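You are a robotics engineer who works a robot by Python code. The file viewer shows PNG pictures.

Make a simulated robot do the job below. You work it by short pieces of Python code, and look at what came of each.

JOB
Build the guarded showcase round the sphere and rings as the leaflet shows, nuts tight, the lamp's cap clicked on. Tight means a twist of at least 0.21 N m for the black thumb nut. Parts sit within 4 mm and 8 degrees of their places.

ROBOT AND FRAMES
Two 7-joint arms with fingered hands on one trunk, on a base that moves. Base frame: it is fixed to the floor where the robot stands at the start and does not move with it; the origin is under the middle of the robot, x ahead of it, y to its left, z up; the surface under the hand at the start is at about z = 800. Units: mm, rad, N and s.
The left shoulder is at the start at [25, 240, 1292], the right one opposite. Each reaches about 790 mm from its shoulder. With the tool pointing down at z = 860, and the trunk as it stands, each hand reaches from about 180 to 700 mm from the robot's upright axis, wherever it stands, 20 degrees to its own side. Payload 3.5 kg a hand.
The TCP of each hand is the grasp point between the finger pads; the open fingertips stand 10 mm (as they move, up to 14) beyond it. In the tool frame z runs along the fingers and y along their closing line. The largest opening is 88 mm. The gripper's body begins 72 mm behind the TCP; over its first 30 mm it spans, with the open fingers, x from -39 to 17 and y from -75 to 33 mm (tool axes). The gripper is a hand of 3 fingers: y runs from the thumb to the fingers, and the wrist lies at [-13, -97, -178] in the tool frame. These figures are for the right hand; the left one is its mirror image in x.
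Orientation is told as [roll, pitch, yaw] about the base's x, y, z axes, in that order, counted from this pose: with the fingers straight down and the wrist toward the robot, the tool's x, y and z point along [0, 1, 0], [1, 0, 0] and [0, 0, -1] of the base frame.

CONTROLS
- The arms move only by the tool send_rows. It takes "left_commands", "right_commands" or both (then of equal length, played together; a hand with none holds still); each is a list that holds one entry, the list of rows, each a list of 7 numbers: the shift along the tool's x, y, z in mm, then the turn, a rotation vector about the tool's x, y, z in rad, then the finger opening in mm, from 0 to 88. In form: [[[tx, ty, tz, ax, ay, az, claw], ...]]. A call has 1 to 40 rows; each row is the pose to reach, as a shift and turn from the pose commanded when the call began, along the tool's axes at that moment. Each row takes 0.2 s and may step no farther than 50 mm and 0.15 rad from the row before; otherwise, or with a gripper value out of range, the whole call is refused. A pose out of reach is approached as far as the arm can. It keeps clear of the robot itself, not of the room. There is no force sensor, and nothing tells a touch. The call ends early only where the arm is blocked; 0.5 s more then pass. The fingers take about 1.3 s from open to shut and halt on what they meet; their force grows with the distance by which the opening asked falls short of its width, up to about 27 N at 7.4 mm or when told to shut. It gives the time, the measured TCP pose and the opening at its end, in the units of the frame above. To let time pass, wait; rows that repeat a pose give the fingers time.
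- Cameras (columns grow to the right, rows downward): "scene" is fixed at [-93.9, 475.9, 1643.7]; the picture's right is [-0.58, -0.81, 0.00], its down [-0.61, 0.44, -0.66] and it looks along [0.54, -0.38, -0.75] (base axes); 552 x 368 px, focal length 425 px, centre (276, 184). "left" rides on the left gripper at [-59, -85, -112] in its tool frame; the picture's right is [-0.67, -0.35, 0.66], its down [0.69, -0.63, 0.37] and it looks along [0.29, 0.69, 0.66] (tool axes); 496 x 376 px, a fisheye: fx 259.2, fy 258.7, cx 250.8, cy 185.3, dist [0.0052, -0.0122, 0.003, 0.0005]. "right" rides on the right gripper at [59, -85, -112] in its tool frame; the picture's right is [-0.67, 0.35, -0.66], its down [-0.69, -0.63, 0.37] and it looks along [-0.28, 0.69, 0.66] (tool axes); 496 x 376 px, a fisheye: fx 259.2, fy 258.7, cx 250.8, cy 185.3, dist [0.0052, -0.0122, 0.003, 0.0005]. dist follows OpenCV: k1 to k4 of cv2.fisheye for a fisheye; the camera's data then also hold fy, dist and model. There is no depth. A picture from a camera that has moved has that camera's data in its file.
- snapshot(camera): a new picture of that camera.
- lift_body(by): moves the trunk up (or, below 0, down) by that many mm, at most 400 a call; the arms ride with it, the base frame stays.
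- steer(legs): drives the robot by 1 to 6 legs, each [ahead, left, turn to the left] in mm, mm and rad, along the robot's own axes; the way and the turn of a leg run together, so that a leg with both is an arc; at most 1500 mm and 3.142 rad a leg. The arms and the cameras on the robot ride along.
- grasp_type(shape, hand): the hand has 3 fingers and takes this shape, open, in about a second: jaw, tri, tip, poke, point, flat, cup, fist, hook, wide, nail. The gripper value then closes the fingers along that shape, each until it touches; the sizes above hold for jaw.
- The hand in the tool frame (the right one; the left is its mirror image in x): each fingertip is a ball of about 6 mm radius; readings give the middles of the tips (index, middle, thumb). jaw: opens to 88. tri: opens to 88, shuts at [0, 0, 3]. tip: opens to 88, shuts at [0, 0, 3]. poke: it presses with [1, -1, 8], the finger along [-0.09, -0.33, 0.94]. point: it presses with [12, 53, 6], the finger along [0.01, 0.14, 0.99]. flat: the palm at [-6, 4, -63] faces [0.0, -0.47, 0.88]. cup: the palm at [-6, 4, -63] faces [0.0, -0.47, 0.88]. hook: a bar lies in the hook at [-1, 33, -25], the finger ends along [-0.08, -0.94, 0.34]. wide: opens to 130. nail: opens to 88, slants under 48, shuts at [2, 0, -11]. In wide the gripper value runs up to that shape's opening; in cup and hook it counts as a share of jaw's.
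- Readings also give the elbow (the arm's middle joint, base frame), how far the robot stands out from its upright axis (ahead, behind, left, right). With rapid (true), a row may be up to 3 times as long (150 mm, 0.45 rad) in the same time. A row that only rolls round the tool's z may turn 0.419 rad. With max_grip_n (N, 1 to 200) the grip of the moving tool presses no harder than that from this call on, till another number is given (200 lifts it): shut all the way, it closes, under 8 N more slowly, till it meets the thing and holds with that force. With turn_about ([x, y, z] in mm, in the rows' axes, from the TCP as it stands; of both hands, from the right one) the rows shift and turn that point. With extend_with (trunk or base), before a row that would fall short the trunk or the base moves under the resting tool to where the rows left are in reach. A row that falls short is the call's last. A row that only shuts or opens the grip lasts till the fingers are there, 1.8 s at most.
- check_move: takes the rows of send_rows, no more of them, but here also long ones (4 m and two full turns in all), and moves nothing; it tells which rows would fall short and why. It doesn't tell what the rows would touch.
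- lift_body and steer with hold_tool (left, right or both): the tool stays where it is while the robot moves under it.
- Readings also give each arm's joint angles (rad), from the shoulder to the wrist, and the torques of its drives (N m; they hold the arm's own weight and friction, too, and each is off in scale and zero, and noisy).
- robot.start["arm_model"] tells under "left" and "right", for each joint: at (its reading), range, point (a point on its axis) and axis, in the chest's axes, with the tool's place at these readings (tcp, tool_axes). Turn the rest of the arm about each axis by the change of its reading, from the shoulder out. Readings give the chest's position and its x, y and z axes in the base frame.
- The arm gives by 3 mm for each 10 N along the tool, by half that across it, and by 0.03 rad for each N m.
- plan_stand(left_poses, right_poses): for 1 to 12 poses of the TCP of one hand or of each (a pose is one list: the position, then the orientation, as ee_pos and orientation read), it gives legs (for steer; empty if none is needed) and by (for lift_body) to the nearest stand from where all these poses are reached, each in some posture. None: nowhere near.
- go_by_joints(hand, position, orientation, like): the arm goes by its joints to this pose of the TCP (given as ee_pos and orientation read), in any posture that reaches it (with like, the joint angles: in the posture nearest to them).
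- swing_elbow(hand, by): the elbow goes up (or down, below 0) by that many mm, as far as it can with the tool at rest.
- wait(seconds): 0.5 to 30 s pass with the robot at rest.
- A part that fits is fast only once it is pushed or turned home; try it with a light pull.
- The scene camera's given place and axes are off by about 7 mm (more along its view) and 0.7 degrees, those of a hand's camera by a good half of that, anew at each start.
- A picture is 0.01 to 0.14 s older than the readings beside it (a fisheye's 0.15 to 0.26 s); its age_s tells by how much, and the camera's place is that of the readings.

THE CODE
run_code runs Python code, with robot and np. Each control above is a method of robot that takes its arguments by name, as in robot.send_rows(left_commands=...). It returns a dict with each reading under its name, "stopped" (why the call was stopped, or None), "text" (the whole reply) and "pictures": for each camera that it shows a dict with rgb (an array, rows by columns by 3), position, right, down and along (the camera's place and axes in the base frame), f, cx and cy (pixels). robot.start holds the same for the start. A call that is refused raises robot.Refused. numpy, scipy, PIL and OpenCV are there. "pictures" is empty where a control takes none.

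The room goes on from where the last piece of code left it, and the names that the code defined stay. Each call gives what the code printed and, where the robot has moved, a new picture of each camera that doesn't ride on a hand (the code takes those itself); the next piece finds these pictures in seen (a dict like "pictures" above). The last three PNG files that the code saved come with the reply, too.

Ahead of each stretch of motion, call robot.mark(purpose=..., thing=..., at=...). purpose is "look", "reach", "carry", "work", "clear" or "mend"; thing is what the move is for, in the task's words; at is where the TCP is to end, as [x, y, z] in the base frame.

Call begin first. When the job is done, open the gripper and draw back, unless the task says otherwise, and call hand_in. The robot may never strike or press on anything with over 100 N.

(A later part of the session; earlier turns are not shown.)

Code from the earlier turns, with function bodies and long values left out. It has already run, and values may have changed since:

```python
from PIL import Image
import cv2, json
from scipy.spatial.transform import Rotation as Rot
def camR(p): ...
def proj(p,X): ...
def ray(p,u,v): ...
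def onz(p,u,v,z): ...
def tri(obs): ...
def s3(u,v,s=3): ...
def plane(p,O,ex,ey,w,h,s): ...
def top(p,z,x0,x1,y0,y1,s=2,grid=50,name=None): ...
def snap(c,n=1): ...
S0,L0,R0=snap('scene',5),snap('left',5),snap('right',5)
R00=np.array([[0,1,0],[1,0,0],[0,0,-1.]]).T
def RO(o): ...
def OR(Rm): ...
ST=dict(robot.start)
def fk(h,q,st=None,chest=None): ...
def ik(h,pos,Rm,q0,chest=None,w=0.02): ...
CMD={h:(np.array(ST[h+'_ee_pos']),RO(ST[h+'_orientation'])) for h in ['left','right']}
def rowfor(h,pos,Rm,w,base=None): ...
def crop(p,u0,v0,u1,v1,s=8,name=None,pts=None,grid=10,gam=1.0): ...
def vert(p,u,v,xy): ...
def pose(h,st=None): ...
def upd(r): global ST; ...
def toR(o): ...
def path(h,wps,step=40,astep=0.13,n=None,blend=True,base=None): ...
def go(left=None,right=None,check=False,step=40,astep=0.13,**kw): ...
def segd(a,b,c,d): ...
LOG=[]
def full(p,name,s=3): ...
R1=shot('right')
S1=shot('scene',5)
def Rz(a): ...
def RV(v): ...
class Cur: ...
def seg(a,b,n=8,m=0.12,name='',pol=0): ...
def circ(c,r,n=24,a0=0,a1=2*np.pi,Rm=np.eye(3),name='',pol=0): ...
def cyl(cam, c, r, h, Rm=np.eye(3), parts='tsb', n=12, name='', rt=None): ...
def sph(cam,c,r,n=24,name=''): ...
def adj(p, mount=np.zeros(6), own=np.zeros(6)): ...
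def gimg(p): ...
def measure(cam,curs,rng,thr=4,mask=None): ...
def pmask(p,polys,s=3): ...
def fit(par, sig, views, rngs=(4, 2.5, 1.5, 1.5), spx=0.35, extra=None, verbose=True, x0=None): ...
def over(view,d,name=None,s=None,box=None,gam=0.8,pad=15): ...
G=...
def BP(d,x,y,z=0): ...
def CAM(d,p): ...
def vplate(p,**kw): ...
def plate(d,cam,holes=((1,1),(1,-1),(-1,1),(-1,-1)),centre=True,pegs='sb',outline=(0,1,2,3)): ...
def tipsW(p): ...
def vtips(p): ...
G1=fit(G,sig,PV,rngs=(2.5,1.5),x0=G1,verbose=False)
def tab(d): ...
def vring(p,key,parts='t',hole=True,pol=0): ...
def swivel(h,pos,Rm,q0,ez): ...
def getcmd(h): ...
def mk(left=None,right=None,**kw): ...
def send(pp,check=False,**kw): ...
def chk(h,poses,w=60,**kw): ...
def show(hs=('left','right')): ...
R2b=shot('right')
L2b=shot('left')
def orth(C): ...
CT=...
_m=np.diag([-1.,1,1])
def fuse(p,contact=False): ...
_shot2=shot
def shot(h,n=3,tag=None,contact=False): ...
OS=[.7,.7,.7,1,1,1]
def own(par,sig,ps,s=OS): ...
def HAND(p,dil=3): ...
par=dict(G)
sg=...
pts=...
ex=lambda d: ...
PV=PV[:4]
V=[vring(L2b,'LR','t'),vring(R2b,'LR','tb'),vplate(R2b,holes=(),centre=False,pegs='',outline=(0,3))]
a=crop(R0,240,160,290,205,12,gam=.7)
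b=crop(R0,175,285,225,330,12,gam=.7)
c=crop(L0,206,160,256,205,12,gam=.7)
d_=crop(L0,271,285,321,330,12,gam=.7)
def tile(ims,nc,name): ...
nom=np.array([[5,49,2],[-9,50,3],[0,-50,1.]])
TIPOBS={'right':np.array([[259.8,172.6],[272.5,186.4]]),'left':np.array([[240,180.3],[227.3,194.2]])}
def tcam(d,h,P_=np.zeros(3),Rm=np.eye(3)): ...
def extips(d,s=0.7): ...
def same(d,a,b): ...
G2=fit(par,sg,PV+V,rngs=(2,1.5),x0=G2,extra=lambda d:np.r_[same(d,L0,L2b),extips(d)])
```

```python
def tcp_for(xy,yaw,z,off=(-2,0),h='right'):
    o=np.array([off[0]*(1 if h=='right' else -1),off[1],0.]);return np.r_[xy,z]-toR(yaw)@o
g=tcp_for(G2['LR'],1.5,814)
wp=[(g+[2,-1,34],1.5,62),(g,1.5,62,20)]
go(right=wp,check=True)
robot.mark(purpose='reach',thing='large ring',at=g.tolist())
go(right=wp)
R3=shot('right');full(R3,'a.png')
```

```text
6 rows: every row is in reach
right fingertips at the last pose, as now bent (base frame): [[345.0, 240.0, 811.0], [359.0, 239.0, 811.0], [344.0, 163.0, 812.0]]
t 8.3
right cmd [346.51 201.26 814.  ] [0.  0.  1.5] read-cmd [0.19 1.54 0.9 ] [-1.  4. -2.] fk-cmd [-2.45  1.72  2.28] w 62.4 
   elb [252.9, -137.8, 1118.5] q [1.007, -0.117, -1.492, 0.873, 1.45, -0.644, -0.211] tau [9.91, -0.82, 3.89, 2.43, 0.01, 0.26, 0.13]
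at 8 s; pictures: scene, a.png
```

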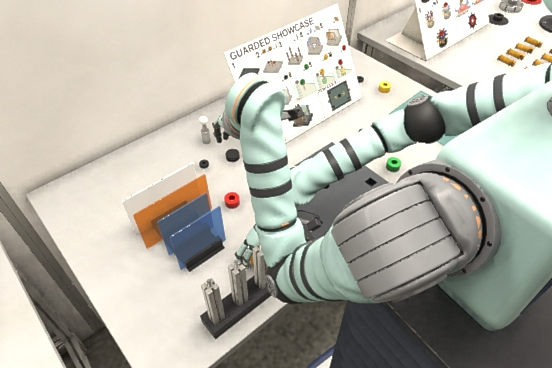

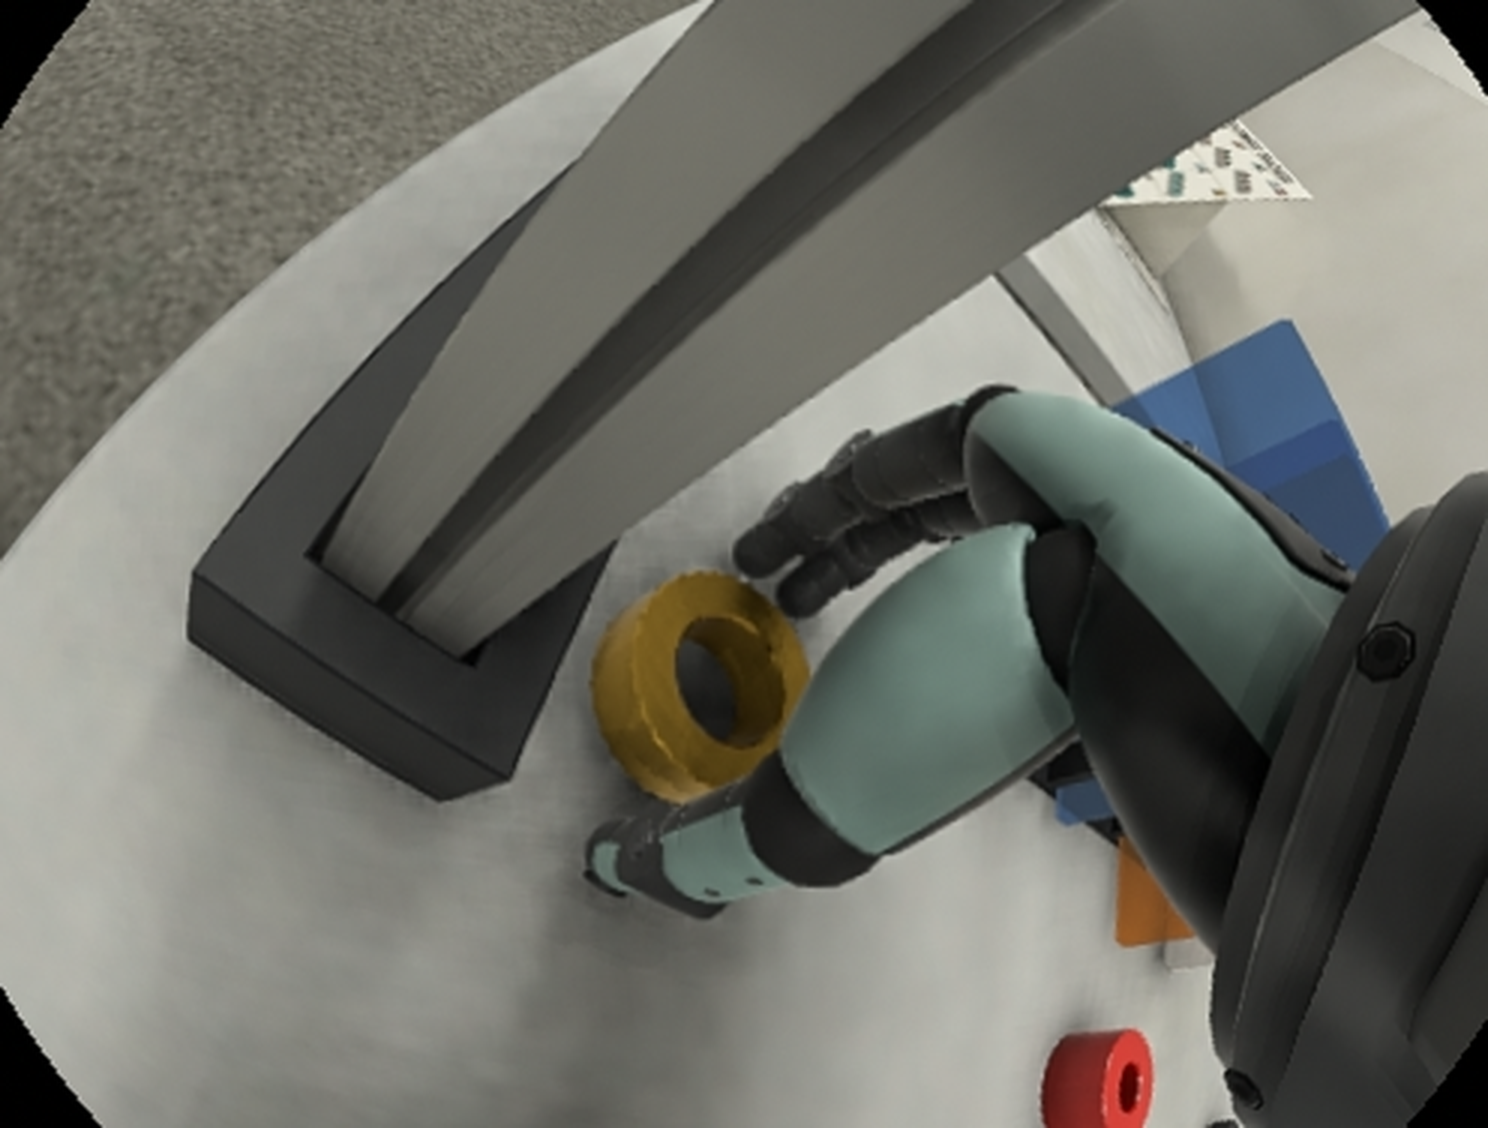

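```python
def handmask(p,dil=2):
    # fixed part of the hand (palm, thumb root), as seen by the right camera; mirrored for the left
    poly=np.array([(965,400),(1000,380),(1160,420),(1488,450),(1488,1128),(1210,1128),(1205,960),(1070,750),(885,865),(810,895),(745,830),(745,785),(775,745),(800,680),(850,605),(960,535)],float)/3
    if p['h']=='left':poly=np.c_[2*250.8-poly[:,0]-3.5,poly[:,1]+9]
    m=np.zeros(p['rgb'].shape[:2],np.uint8);cv2.fillPoly(m,[np.round(poly).astype(np.int32)],1)
    sx=1 if p['h']=='right' else -1;cam=tcam(GG,p['h'])
    roots=np.array([[3,27,-52],[-9,27,-52],[-3,-48,-50.]])*[sx,1,1]
    for t,r0,rad in zip(p['tips'],roots,(6,6,6.5)):
        for a in np.linspace(0,1,12):
            c=t+(r0-t)*a;uv=proj(cam,c);cv2.circle(m,(int(round(uv[0])),int(round(uv[1]))),int(round(259*(rad+1.5*a)/np.linalg.norm(c-cam['position']))),1,-1)
    m=cv2.dilate(m,np.ones((2*dil+1,2*dil+1),np.uint8));LOG[p['id']]['mask']=m>0
GG=G2
handmask(R3);own(par,sg,[R3]);V.append(vring(R3,'LR','tb'))
G2=fit(par,sg,PV+V,rngs=(3,2,1.5),x0=G2,extra=lambda d:np.r_[same(d,L0,L2b),extips(d)])
GG=G2
def intool(d,p,X):
    o=np.array(d.get('o%d'%p['id'],np.zeros(6)));t,C=CT[p['h']];Rm=RV(o[3:]/1000)@p['Rm'];P_=p['position']+o[:3]-Rm@t
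    return Rm.T@(np.array(X)-P_)
print('ring bottom centre in tool',intool(G2,R3,np.r_[G2['LR'],tab(G2)]))
over(V[-1],G2,'a.png')
im=R3['rgb'].copy();im[R3['mask']]//=2;Image.fromarray(im).resize((992,752)).save('b.png')
```

```text
n/med px [(156, 0.12), (145, 0.08), (111, 0.09), (130, 0.15), (44, 0.16), (57, 0.22), (18, 0.13), (40, 0.29)]
  B [415.29 -48.67 832.59] ± [0.74 0.43 0.96]
  psi 0.1005 ± 0.002
  ba 134.53 ± 0.21
  bb 104.8 ± 0.18
  hy 99.59 ± 0.15
  hx 69.92 ± 0.12
  hs 12.06 ± 0.049
  rc 12.03 ± 0.09
  py 51.62 ± 0.15
  rs 6.12 ± 0.17
  rb 11.1 ± 0.18
  ph 10.38 ± 0.29
  bh 29.24 ± 0.47
  mleft [  0.39  -4.32  -2.43 -10.61  -2.07  -3.2 ] ± [0.79 0.57 1.29 2.34 3.34 1.56]
  mright [ 2.83  4.    0.75  3.15 -5.96  0.89] ± [0.44 0.42 0.93 1.73 1.64 1.29]
  mscene [  8.75   1.86 -17.94   6.12  -2.07  -7.07] ± [3.12 3.38 3.01 3.06 2.87 2.29]
  LR [347.52 201.27] ± [0.65 0.65]
  LR_r 21.92 ± 0.09
  LR_h 15.27 ± 0.21
  LR_i 13.39 ± 0.07
  o2 [-0.87  0.43  0.23  0.25  0.8   0.38] ± [0.52 0.53 0.47 0.89 0.91 0.78]
  o3 [-0.14 -0.59  0.72 -0.25 -0.18 -0.29] ± [0.58 0.53 0.53 0.88 0.92 0.8 ]
  o1 [-0.12  0.5  -0.18 -0.15  0.54 -0.13] ± [0.48 0.44 0.47 0.71 0.71 0.71]
  o8 [ 0.95  0.76 -0.95  0.53 -0.29 -0.19] ± [0.46 0.45 0.44 0.96 0.96 0.84]
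  o9 [-0.35 -0.37  0.05  0.27 -0.2   0.58] ± [0.48 0.44 0.47 0.71 0.71 0.71]
  o10 [ 0.69 -0.63  0.08 -0.12 -0.07 -0.19] ± [0.51 0.53 0.5  0.98 0.99 1.  ]
ring bottom centre in tool [ 0.1  -0.45 11.53]
at 8 s; pictures: a.png, b.png
```

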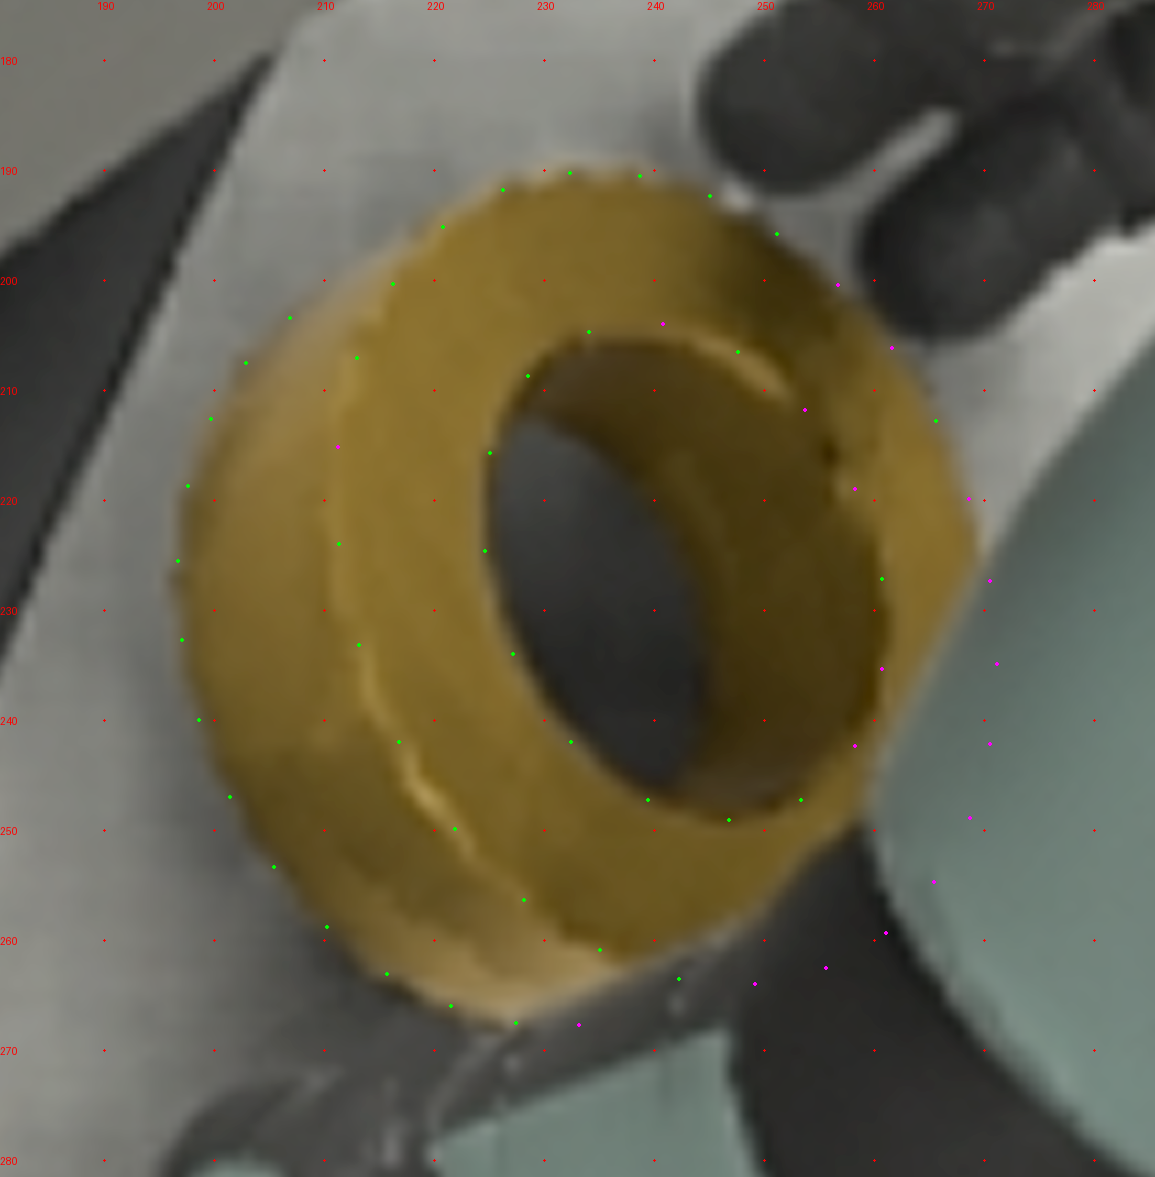

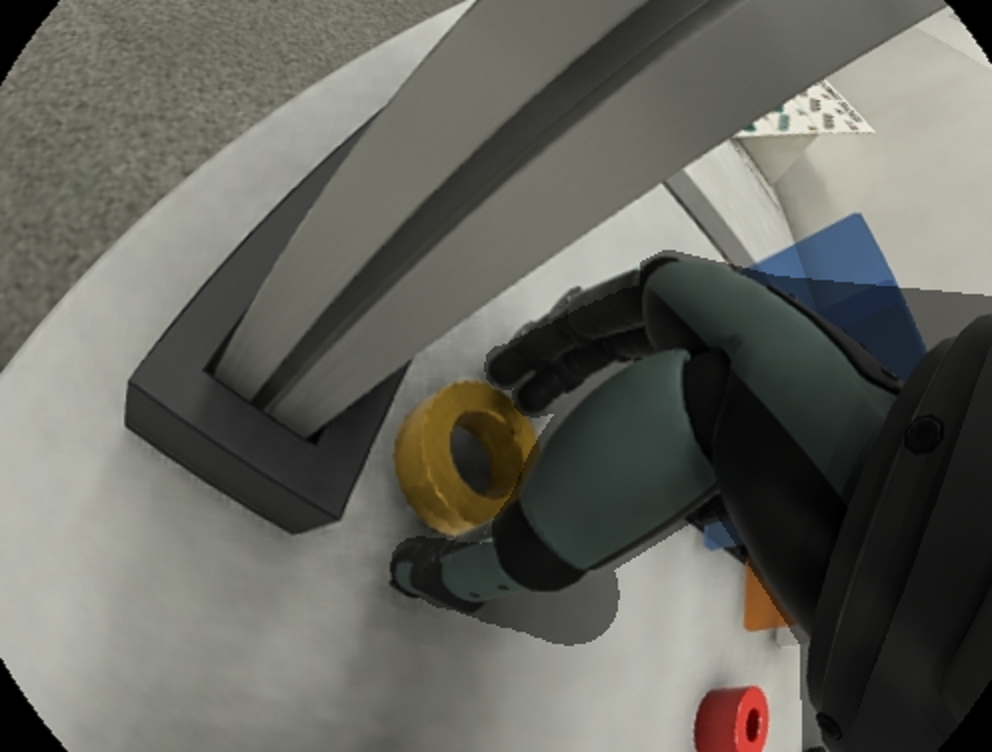

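```python
def grip(h,w,n=None,rows=1):
    kw={} if n is None else dict(max_grip_n=n)
    r=send({h:[(CMD[h][0],CMD[h][1],float(w))]*rows},**kw);print('grip',h,ST[h+'_width'],ST[h+'_fingertips'])
grip('right',0,18)
assert 38<ST['right_width']<48
peg=BP(G2,0,-G2['py'])
g=tcp_for(peg[:2],0.7,868)
robot.mark(purpose='carry',thing='large ring',at=[g[0],g[1],844])
p0=CMD['right'][0]
go(right=[(p0+[2,-3,35],1.5,0,25),(p0+[18,-50,60],1.42),(g+[0,10,4],0.72),(g,0.7,0,15)])
R4=shot('right');handmask(R4);full(R4,'a.png');print(ST['right_fingertips'])
```

```text
grip right 38.0 [[4.8, 26.2, 2.5], [-9.9, 25.5, 2.8], [0.5, -24.9, 2.2]]
Traceback (most recent call last):
  File "code23", line 6, in <module>
    assert 38<ST['right_width']<48
           ^^^^^^^^^^^^^^^^^^^^^^^
AssertionError
at 10 s; pictures: scene
```

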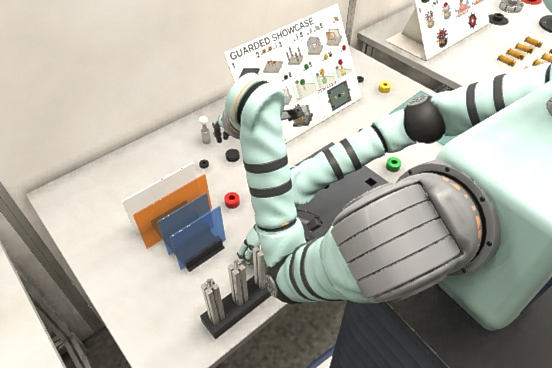

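```python
R4=shot('right',contact=True);handmask(R4)
def heldframe(d,p,key):
    # pose of a held thing, given in the tool frame: origin d[key], tilt d[key+'_a'] (mrad); its z is up (= -tool z)
    o=np.array(d.get('o%d'%p['id'],np.zeros(6)));t,C=CT[p['h']];Rm=RV(o[3:]/1000)@p['Rm'];P_=p['position']+o[:3]-Rm@t
    a=np.zeros(3);aa=np.array(d[key+'_a']);a[:len(aa)]=aa
    return P_+Rm@d[key],Rm@RV(a/1000)@R00.T
def vheldring(p,key,dim,parts='tb',hole=True):
    def v(d):
        cam=CAM(d,p);c,Rm=heldframe(d,p,key);o=cyl(cam,c,d[dim+'_r'],d[dim+'_h'],Rm,parts=parts,n=14)
        if hole:o.append(circ(c+Rm[:,2]*d[dim+'_h'],d[dim+'_i'],20,Rm=Rm))
        return cam,o
    return v
D=dict(G2);D.update(H=np.array([-1,0,11.5]),H_a=np.zeros(2))
v=vheldring(R4,'H','LR');D=fit(D,dict(H=[2,2,1.5],H_a=60),[v],rngs=(4,3,2,1.5))
over(v,D,'a.png',box=(170,160,300,310));show(['right'])
```

```text
n/med px [(30, 0.22)]
  H [ 0.24 -2.81 10.75] ± [0.19 0.4  0.43]
  H_a [ -5.47 -11.14] ± [11.96 10.33]
t 10.0
right cmd [346.51 201.26 814.  ] [0.  0.  1.5] read-cmd [0.29 1.44 0.8 ] [-1.  4. -2.] fk-cmd [-1.52  0.38  1.75] w 38.0 
   elb [252.9, -137.8, 1118.5] q [1.007, -0.115, -1.492, 0.873, 1.45, -0.646, -0.211] tau [10.12, -1.18, 3.45, 2.43, 0.1, 0.36, 0.11]
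at 10 s; pictures: a.png
```

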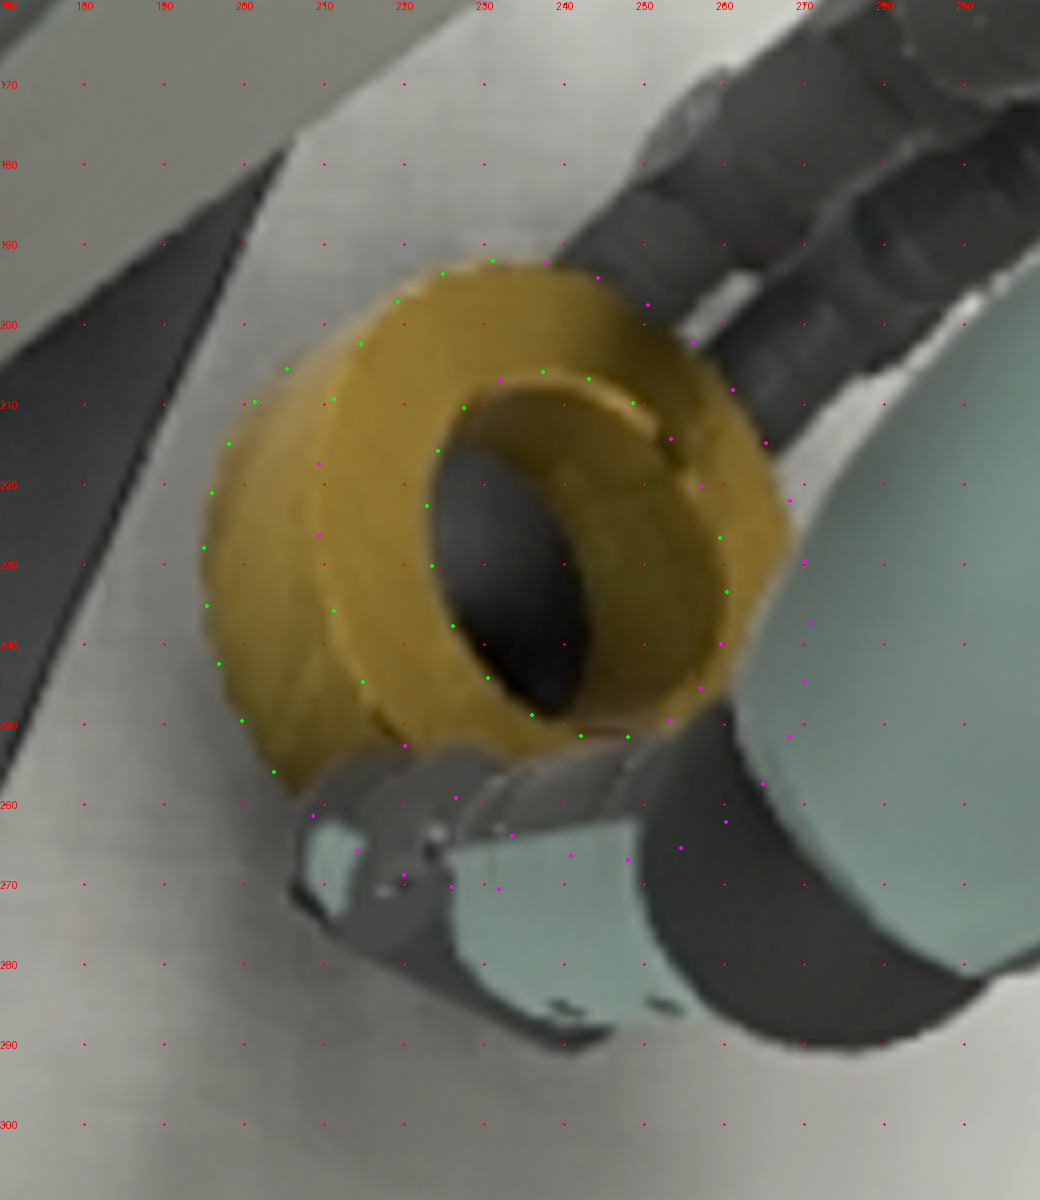

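```python
peg=BP(G2,0,-G2['py'])
g=tcp_for(peg[:2],0.7,868,off=(0,0))
robot.mark(purpose='carry',thing='large ring',at=[g[0],g[1],844])
p0=CMD['right'][0]
go(right=[(p0+[2,-3,35],1.5,0,25),(p0+[18,-50,60],1.42),(g+[0,10,4],0.72),(g,0.7,0,15)])
R5=shot('right');handmask(R5);full(R5,'a.png');print(ST['right_fingertips'])
```

```text
t 12.7
right cmd [ 420.46 -100.03  868.  ] [0.  0.  0.7] read-cmd [ 0.24  0.33 -0.9 ] [4. 3. 3.] fk-cmd [-1.7   0.92  2.  ] w 36.2 
   elb [226.6, -410.1, 1138.7] q [0.754, 0.798, -1.26, 1.787, 0.791, -0.869, 0.901] tau [9.82, 4.32, 5.0, 2.75, -0.3, 0.35, 0.09]
[[5.2, 24.5, 2.8], [-8.3, 26.0, 2.5], [-0.3, -25.9, 3.4]]
at 13 s; pictures: scene, a.png
```

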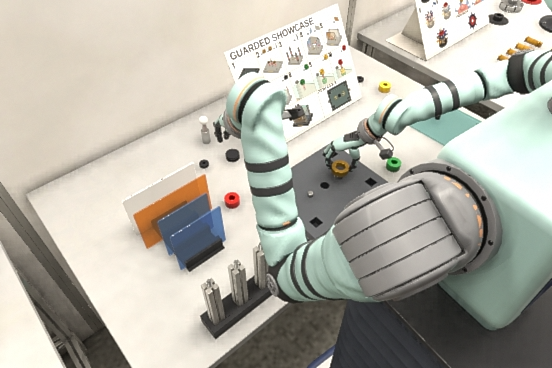

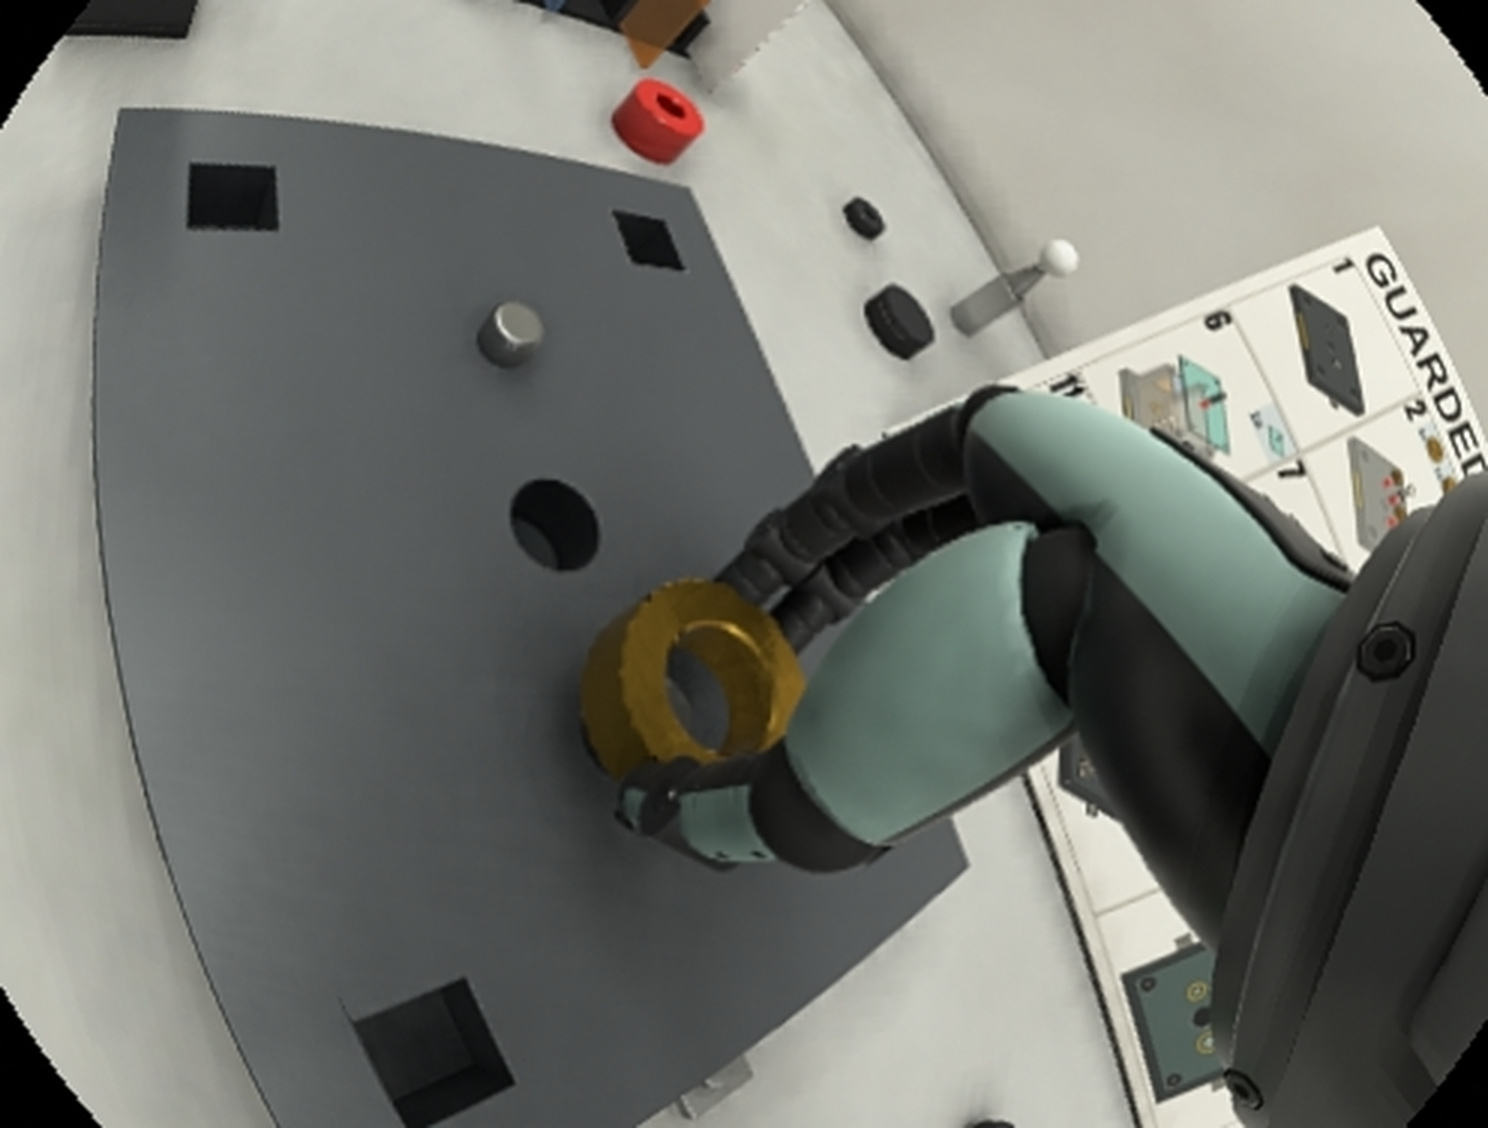

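```python
def addmask(p,polys,s=3):
    m=np.zeros(p['rgb'].shape[:2],np.uint8)
    for pl in polys: cv2.fillPoly(m,[np.round(np.array(pl)/s).astype(np.int32)],1)
    LOG[p['id']]['mask']=LOG[p['id']].get('mask',False)|(m>0)
own(par,sg,[R5]);par.update(H=np.array([-1,0,12.]),H_a=np.zeros(2));sg.update(H=[1.2,1.0,5],H_a=40)
PV.append(vplate(R5,holes=[(1,1),(-1,1),(-1,-1)],pegs='s'))
vh=vheldring(R5,'H','LR')
x0=dict(G2);x0['H']=D['H']
def ex(d): return np.r_[same(d,L0,L2b),extips(d),(d['H'][2]-intool(d,R3,np.r_[d['LR'],tab(d)])[2])/0.7]
G3=fit(par,sg,PV+V+[vh],rngs=(4,3,2,1.5),x0=x0,extra=ex)
over(PV[-1],G3,'a.png');over(vh,G3,'b.png',box=(170,160,300,310))
c,Rm=heldframe(G3,R5,'H');print('ring',c,Rm[:,2],'peg',BP(G3,0,-G3['py']))
```

```text
n/med px [(156, 0.11), (145, 0.09), (111, 0.11), (130, 0.17), (148, 0.17), (44, 0.16), (57, 0.21), (19, 0.11), (40, 0.28), (38, 0.21)]
  B [416.84 -48.53 830.42] ± [0.62 0.39 0.79]
  psi 0.1011 ± 0.002
  ba 134.81 ± 0.18
  bb 105.2 ± 0.15
  hy 99.79 ± 0.13
  hx 70.01 ± 0.1
  hs 12.17 ± 0.038
  rc 12.12 ± 0.06
  py 51.74 ± 0.13
  rs 6.29 ± 0.15
  rb 11.09 ± 0.17
  ph 10.57 ± 0.23
  bh 29.21 ± 0.44
  mleft [  0.59  -4.56  -1.35 -11.74  -3.71  -2.95] ± [0.77 0.56 1.21 2.3  3.2  1.52]
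  mright [ 2.87  3.96  2.15  3.71 -6.19  1.09] ± [0.37 0.35 0.75 1.34 1.1  1.19]
  mscene [  8.52   1.69 -18.75   5.57  -3.13  -6.86] ± [3.06 3.41 3.02 3.08 2.81 2.29]
  LR [348.47 202.25] ± [0.59 0.56]
  LR_r 22.05 ± 0.08
  LR_h 15.44 ± 0.18
  LR_i 13.48 ± 0.06
  o2 [-0.67  0.6  -0.03  0.04  0.66  0.4 ] ± [0.49 0.5  0.44 0.87 0.9  0.73]
  o3 [ 0.06 -0.69  0.24 -0.78  0.12 -0.18] ± [0.54 0.49 0.48 0.83 0.87 0.75]
  o1 [ 0.    0.46 -0.13 -0.15  0.47 -0.13] ± [0.48 0.43 0.46 0.71 0.71 0.71]
  o8 [ 1.16  0.38 -1.23  0.45 -0.24 -0.26] ± [0.45 0.41 0.41 0.96 0.95 0.8 ]
  o9 [-0.28 -0.33  0.12  0.34 -0.22  0.59] ± [0.48 0.44 0.47 0.71 0.71 0.71]
  o10 [ 0.85 -1.17 -0.3  -0.31 -0.06 -0.29] ± [0.5  0.47 0.47 0.98 0.99 0.99]
  o12 [-0.97  0.85  1.29  0.89  0.4   0.16] ± [0.39 0.36 0.38 0.82 0.84 0.68]
  H [ 0.08 -1.65 13.13] ± [0.41 0.62 0.8 ]
  H_a [  0.36 -18.51] ± [9.18 8.44]
ring [418.65 -99.89 855.2 ] [-0.01  0.01  1.  ] peg [ 422.06 -100.01  830.42]
at 13 s; pictures: a.png, b.png
```

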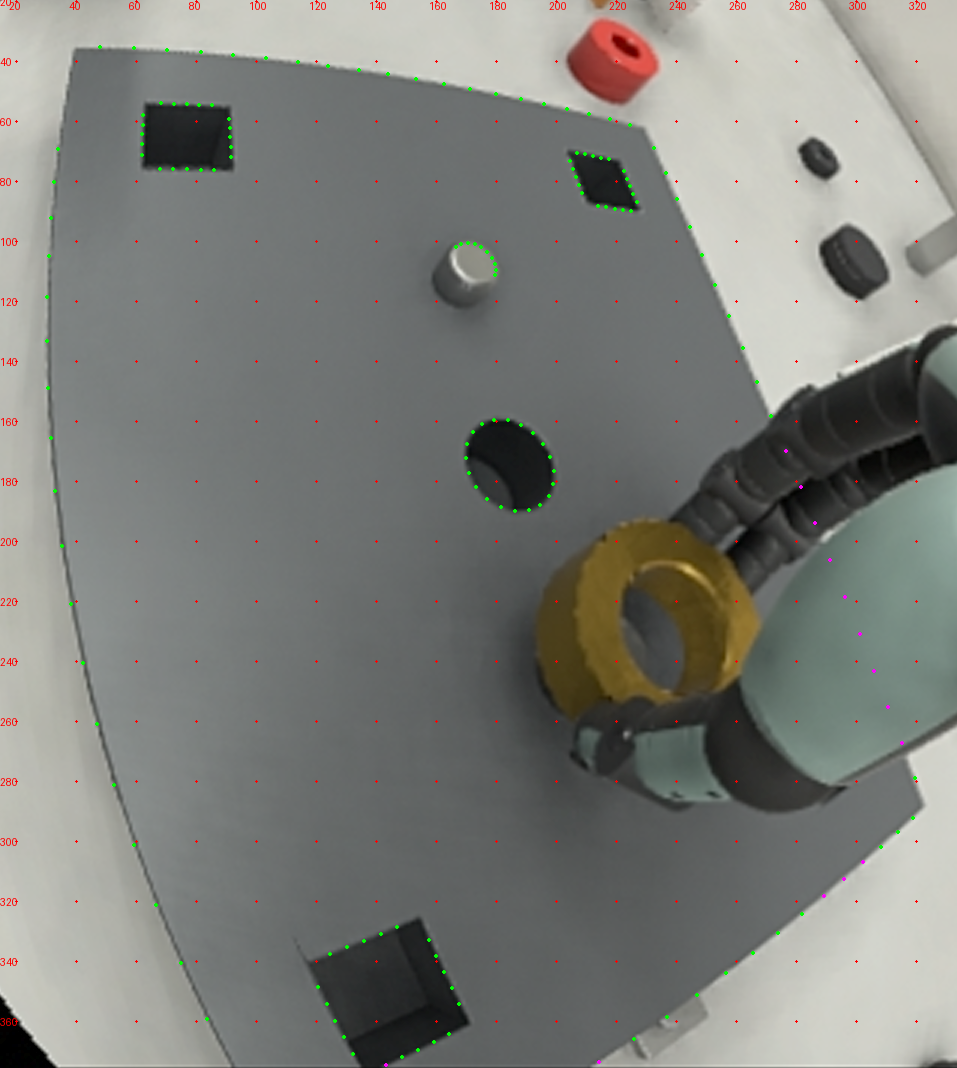

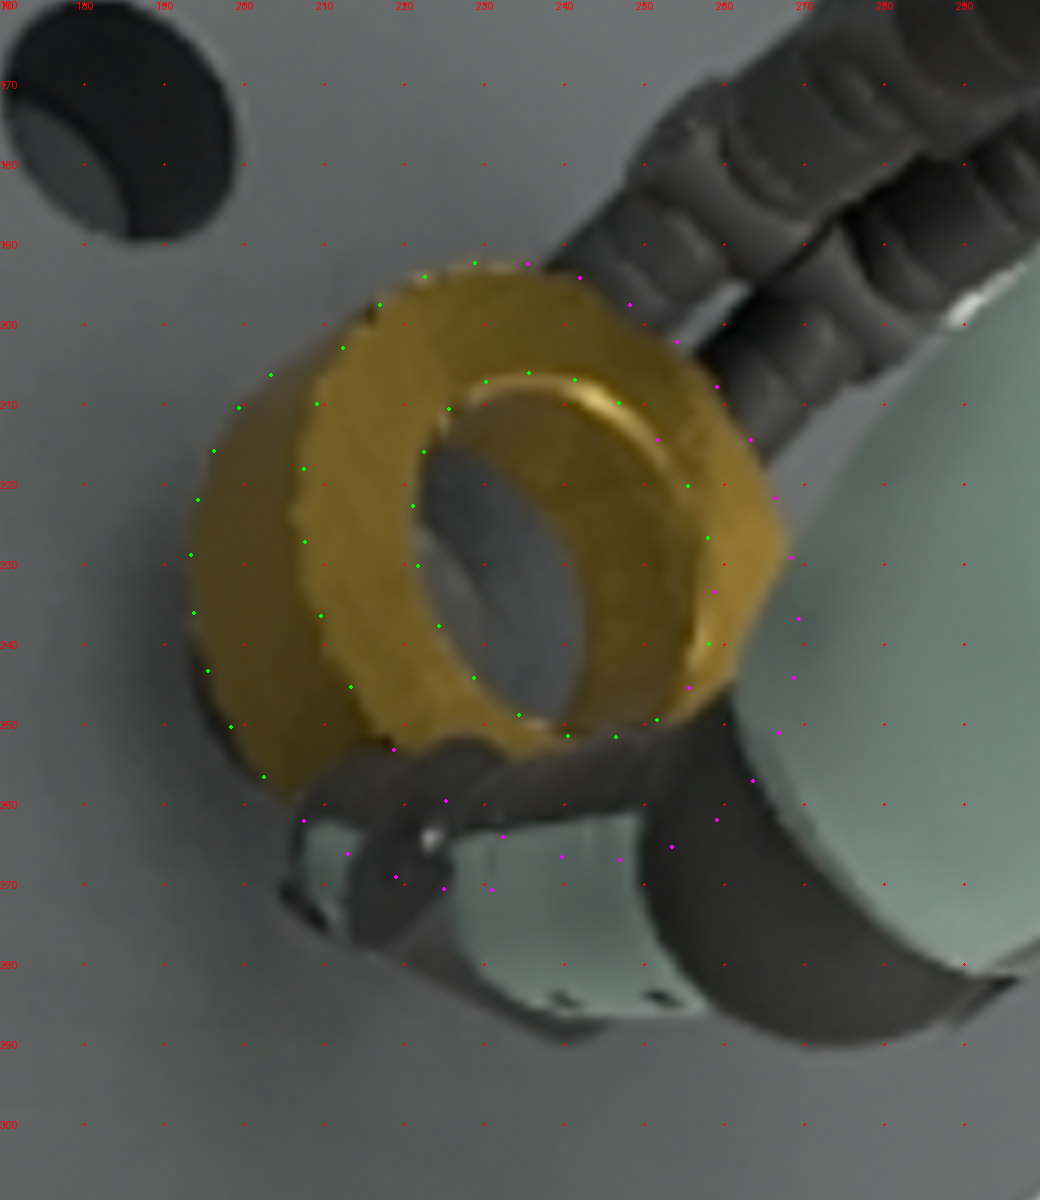

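```python
GG=G3
def rel(h,dp=(0,0,0),dr=(0,0,0),w=None,step=None,about=None):
    p,Rm=CMD[h];Q=RV(np.array(dr,float));pn=p+np.array(dp,float)
    if about is not None:pn=pn+(Q-np.eye(3))@(p-np.array(about))
    t=(pn,Q@Rm,w);return t+((step,) if step else ())
go(right=[rel('right',(3.4,-.1,-11.5),step=10)])
R6=shot('right');handmask(R6)
def loc(p,views,d0,free={},rngs=(4,3,2,1.5),verbose=False,extra=None,os=[1.5,1.5,1.5,2,2,2]):
    d=dict(d0);s=dict(free);ps=p if isinstance(p,list) else [p];own(d,s,ps,os)
    return fit(d,s,views,rngs=rngs,verbose=verbose,extra=extra)
vs=[vplate(R6,holes=[(1,1),(-1,1),(-1,-1)],pegs='s'),vheldring(R6,'H','LR')]
D=loc(R6,vs,G3,dict(H=[.7,.7,.3],H_a=20),verbose=True)
c,Rm=heldframe(D,R6,'H');print('ring',c,Rm[:,2],'peg',BP(D,0,-D['py']))
over(vs[1],D,'b.png',box=(170,160,300,310))
```

```text
t 14.2
right cmd [ 423.86 -100.13  856.5 ] [0.  0.  0.7] read-cmd [ 1.24  0.53 -0.1 ] [4. 3. 3.] fk-cmd [-1.18  0.13  1.61] w 36.2 
   elb [225.1, -406.5, 1133.5] q [0.747, 0.777, -1.267, 1.738, 0.778, -0.836, 0.876] tau [10.11, 4.67, 5.3, 2.8, -0.24, 0.3, 0.13]
n/med px [(145, 0.18), (37, 0.21)]
  H [ 0.04 -1.8  13.04] ± [0.13 0.22 0.23]
  H_a [  7.49 -26.19] ± [7.71 7.39]
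  o13 [-1.51  0.1   0.49 -1.1   0.98  1.52] ± [0.12 0.15 0.12 0.73 0.74 0.47]
ring [ 421.41 -100.72  843.63] [-0.01  0.02  1.  ] peg [ 422.06 -100.01  830.42]
at 14 s; pictures: scene, b.png
```

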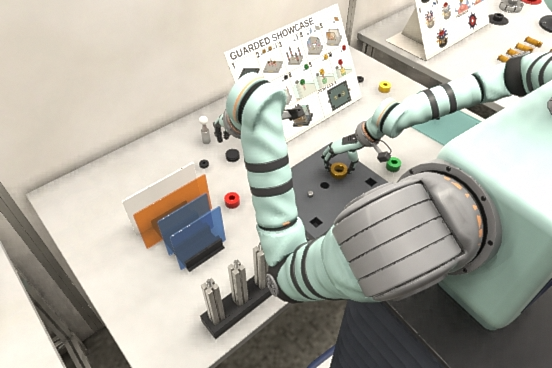

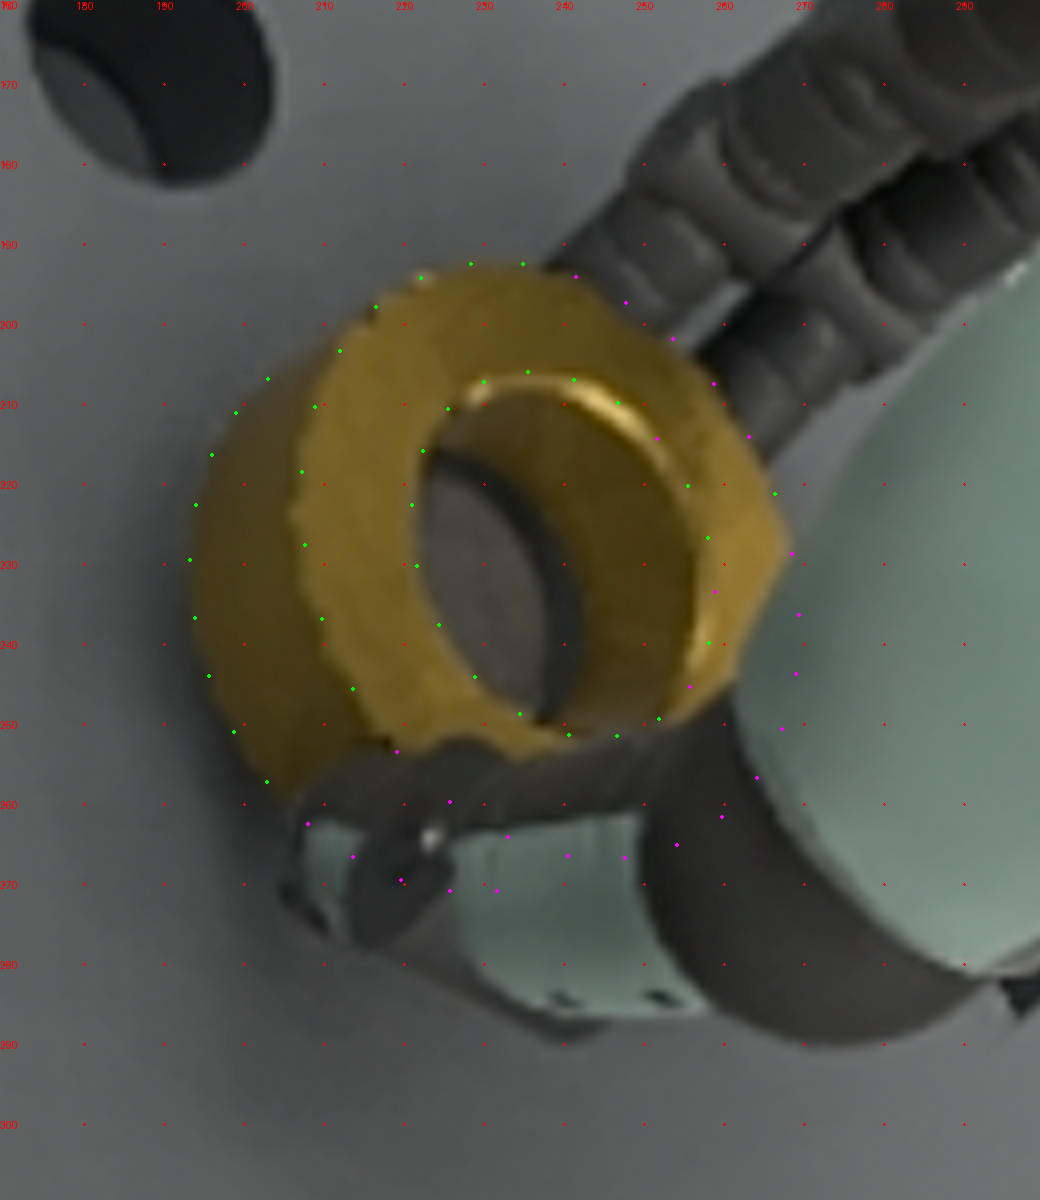

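```python
p0,Rm0=CMD['right']
go(right=[(p0+[.65,.7,-2],Rm0,0,4),(p0+[.65,.7,-14.5],Rm0,0,5)])
R7=shot('right',contact=True);handmask(R7)
vs=[vplate(R7,holes=[(1,1),(-1,1),(-1,-1)],pegs='s'),vheldring(R7,'H','LR')]
D2=loc(R7,vs,D,dict(H=[.7,.7,1],H_a=20),verbose=True)
c,Rm=heldframe(D2,R7,'H');print('ring',c,Rm[:,2],'peg',BP(D2,0,-D2['py']))
over(vs[1],D2,'b.png',box=(170,160,300,310))
```

```text
t 15.6
right cmd [424.51 -99.43 842.  ] [0.  0.  0.7] read-cmd [ 0.49 -0.67  2.9 ] [4. 1. 3.] fk-cmd [-1.36  0.22  5.2 ] w 35.3 
   elb [222.9, -406.8, 1128.2] q [0.733, 0.757, -1.272, 1.702, 0.756, -0.806, 0.86] tau [9.05, 2.69, 3.59, 1.74, -0.16, 0.3, 0.05]
n/med px [(144, 0.18), (36, 0.26)]
  H [ 0.28 -1.76 13.59] ± [0.15 0.31 0.37]
  H_a [  9.51 -14.34] ± [8.3  7.31]
  o14 [-2.12  0.73  1.   -0.34  1.83  1.37] ± [0.1  0.14 0.11 0.65 0.69 0.46]
ring [ 421.15 -100.02  832.14] [0.   0.01 1.  ] peg [ 422.06 -100.01  830.42]
at 16 s; pictures: scene, b.png
```

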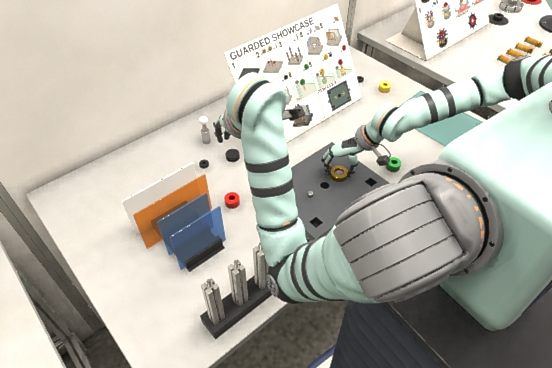

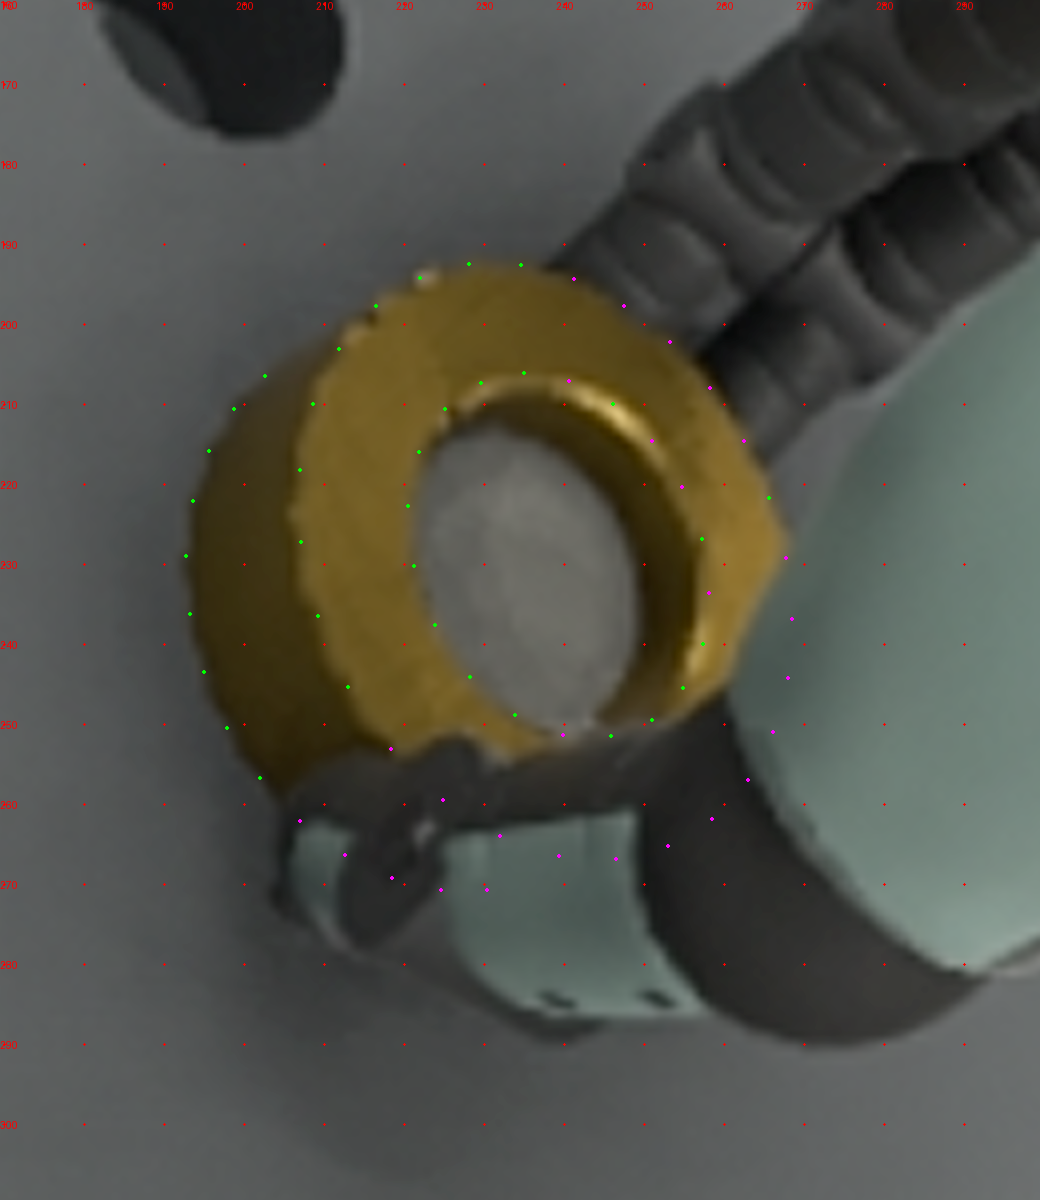

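```python
robot.mark(purpose='clear',thing='large ring',at=[424,-110,960])
p0,Rm0=CMD['right']
send({'right':[(p0+[0,0,1],Rm0,50.),(p0+[0,0,2],Rm0,58.),(p0+[0,0,3],Rm0,58.)]})
go(right=[(p0+[0,0,30],Rm0,58,25),([424,-130,965],0.0,52)])
R8=shot('right');handmask(R8);S3=shot('scene')
print(ST['chest position'],ST['chest axes'],ST['stands out'],ST['robot x, y, heading'])
print(robot.plan_stand(right_poses=[[867,-479,812,0,0,.25],[867,-479,900,0,0,.25],[411,3,845,0,0,1.0]])['text'])
def chest_at(X,Y,th,dz=0): return (np.array([X,Y,0])+Rz(th)@np.array([-21,0,1290.+dz]),Rz(th)@np.array([[0.9997,0,-0.0248],[0,1,0],[0.0248,0,0.9997]]).T)
for X,Y,th,dz in[(39,-400,1.2,0),(39,-400,1.2,-60),(39,-400,1.0,-100),(45,-450,1.4,0),(60,-450,1.4,0),(30,-330,1.0,-120)]:
    ch=chest_at(X,Y,th,dz);out=[]
    for pos,yaw in(([867,-479,812],.2),([411,3,845],1.2)):
        qq,e1,e2=ik('right',np.array(pos),toR(yaw),np.array([.5,.7,0,.8,0,-1,0.]),ch);out.append((round(e1,1),np.round(qq,2).tolist()))
    print(X,Y,th,dz,out)
full(R8,'a.png')
```

```text
t 18.9
right cmd [ 424. -130.  965.] [0. 0. 0.] read-cmd [ 0.9 -0.3  1.6] [ 2. -1.  0.] fk-cmd [-0.14  0.65  3.87] w 54.2 
   elb [222.0, -409.3, 1131.0] q [0.716, 0.778, -1.007, 2.091, 0.93, -1.778, 1.833] tau [8.6, 4.73, 4.6, 2.44, -0.4, -0.05, 0.06]
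[-20.2, -0.3, 1290.0] [[0.9997, 0.0, -0.0248], [0.0, 1.0, 0.0003], [0.0248, -0.0003, 0.9997]] [488.0, 230.0, 303.0, 479.0] [1.2, -2.5, 0.004]
legs: [[75.0, -375.0, 0.0], [0.0, 0.0, 0.524]]
by: -300.0
39 -400 1.2 0 [(np.float64(0.0), [0.19, 0.88, 0.79, 0.33, 0.87, -0.65, -0.18]), (np.float64(0.0), [0.35, 0.34, -0.38, 1.47, 0.49, -1.25, 0.84])]
39 -400 1.2 -60 [(np.float64(0.0), [0.02, 0.8, 0.85, 0.82, 0.81, -0.99, 0.19]), (np.float64(0.0), [0.33, 0.14, -0.11, 1.64, 0.49, -1.52, 0.67])]
39 -400 1.0 -100 [(np.float64(0.0), [0.32, 0.78, 0.69, 0.85, 0.7, -1.13, 0.26]), (np.float64(0.0), [0.61, 0.26, -0.47, 1.51, 0.7, -1.54, 0.9])]
45 -450 1.4 0 [(np.float64(0.0), [-0.12, 0.79, 0.89, 0.63, 0.86, -0.73, 0.11]), (np.float64(0.0), [0.28, 0.28, -0.11, 1.47, 0.42, -1.28, 0.76])]
60 -450 1.4 0 [(np.float64(0.0), [-0.18, 0.72, 0.9, 0.79, 0.82, -0.8, 0.22]), (np.float64(0.0), [0.28, 0.3, -0.18, 1.49, 0.42, -1.29, 0.85])]
30 -330 1.0 -120 [(np.float64(0.0), [0.25, 0.88, 0.78, 0.78, 0.83, -1.15, 0.11]), (np.float64(0.0), [0.4, 0.25, -0.3, 1.83, 0.75, -1.76, 0.83])]
at 19 s; pictures: scene, a.png
```

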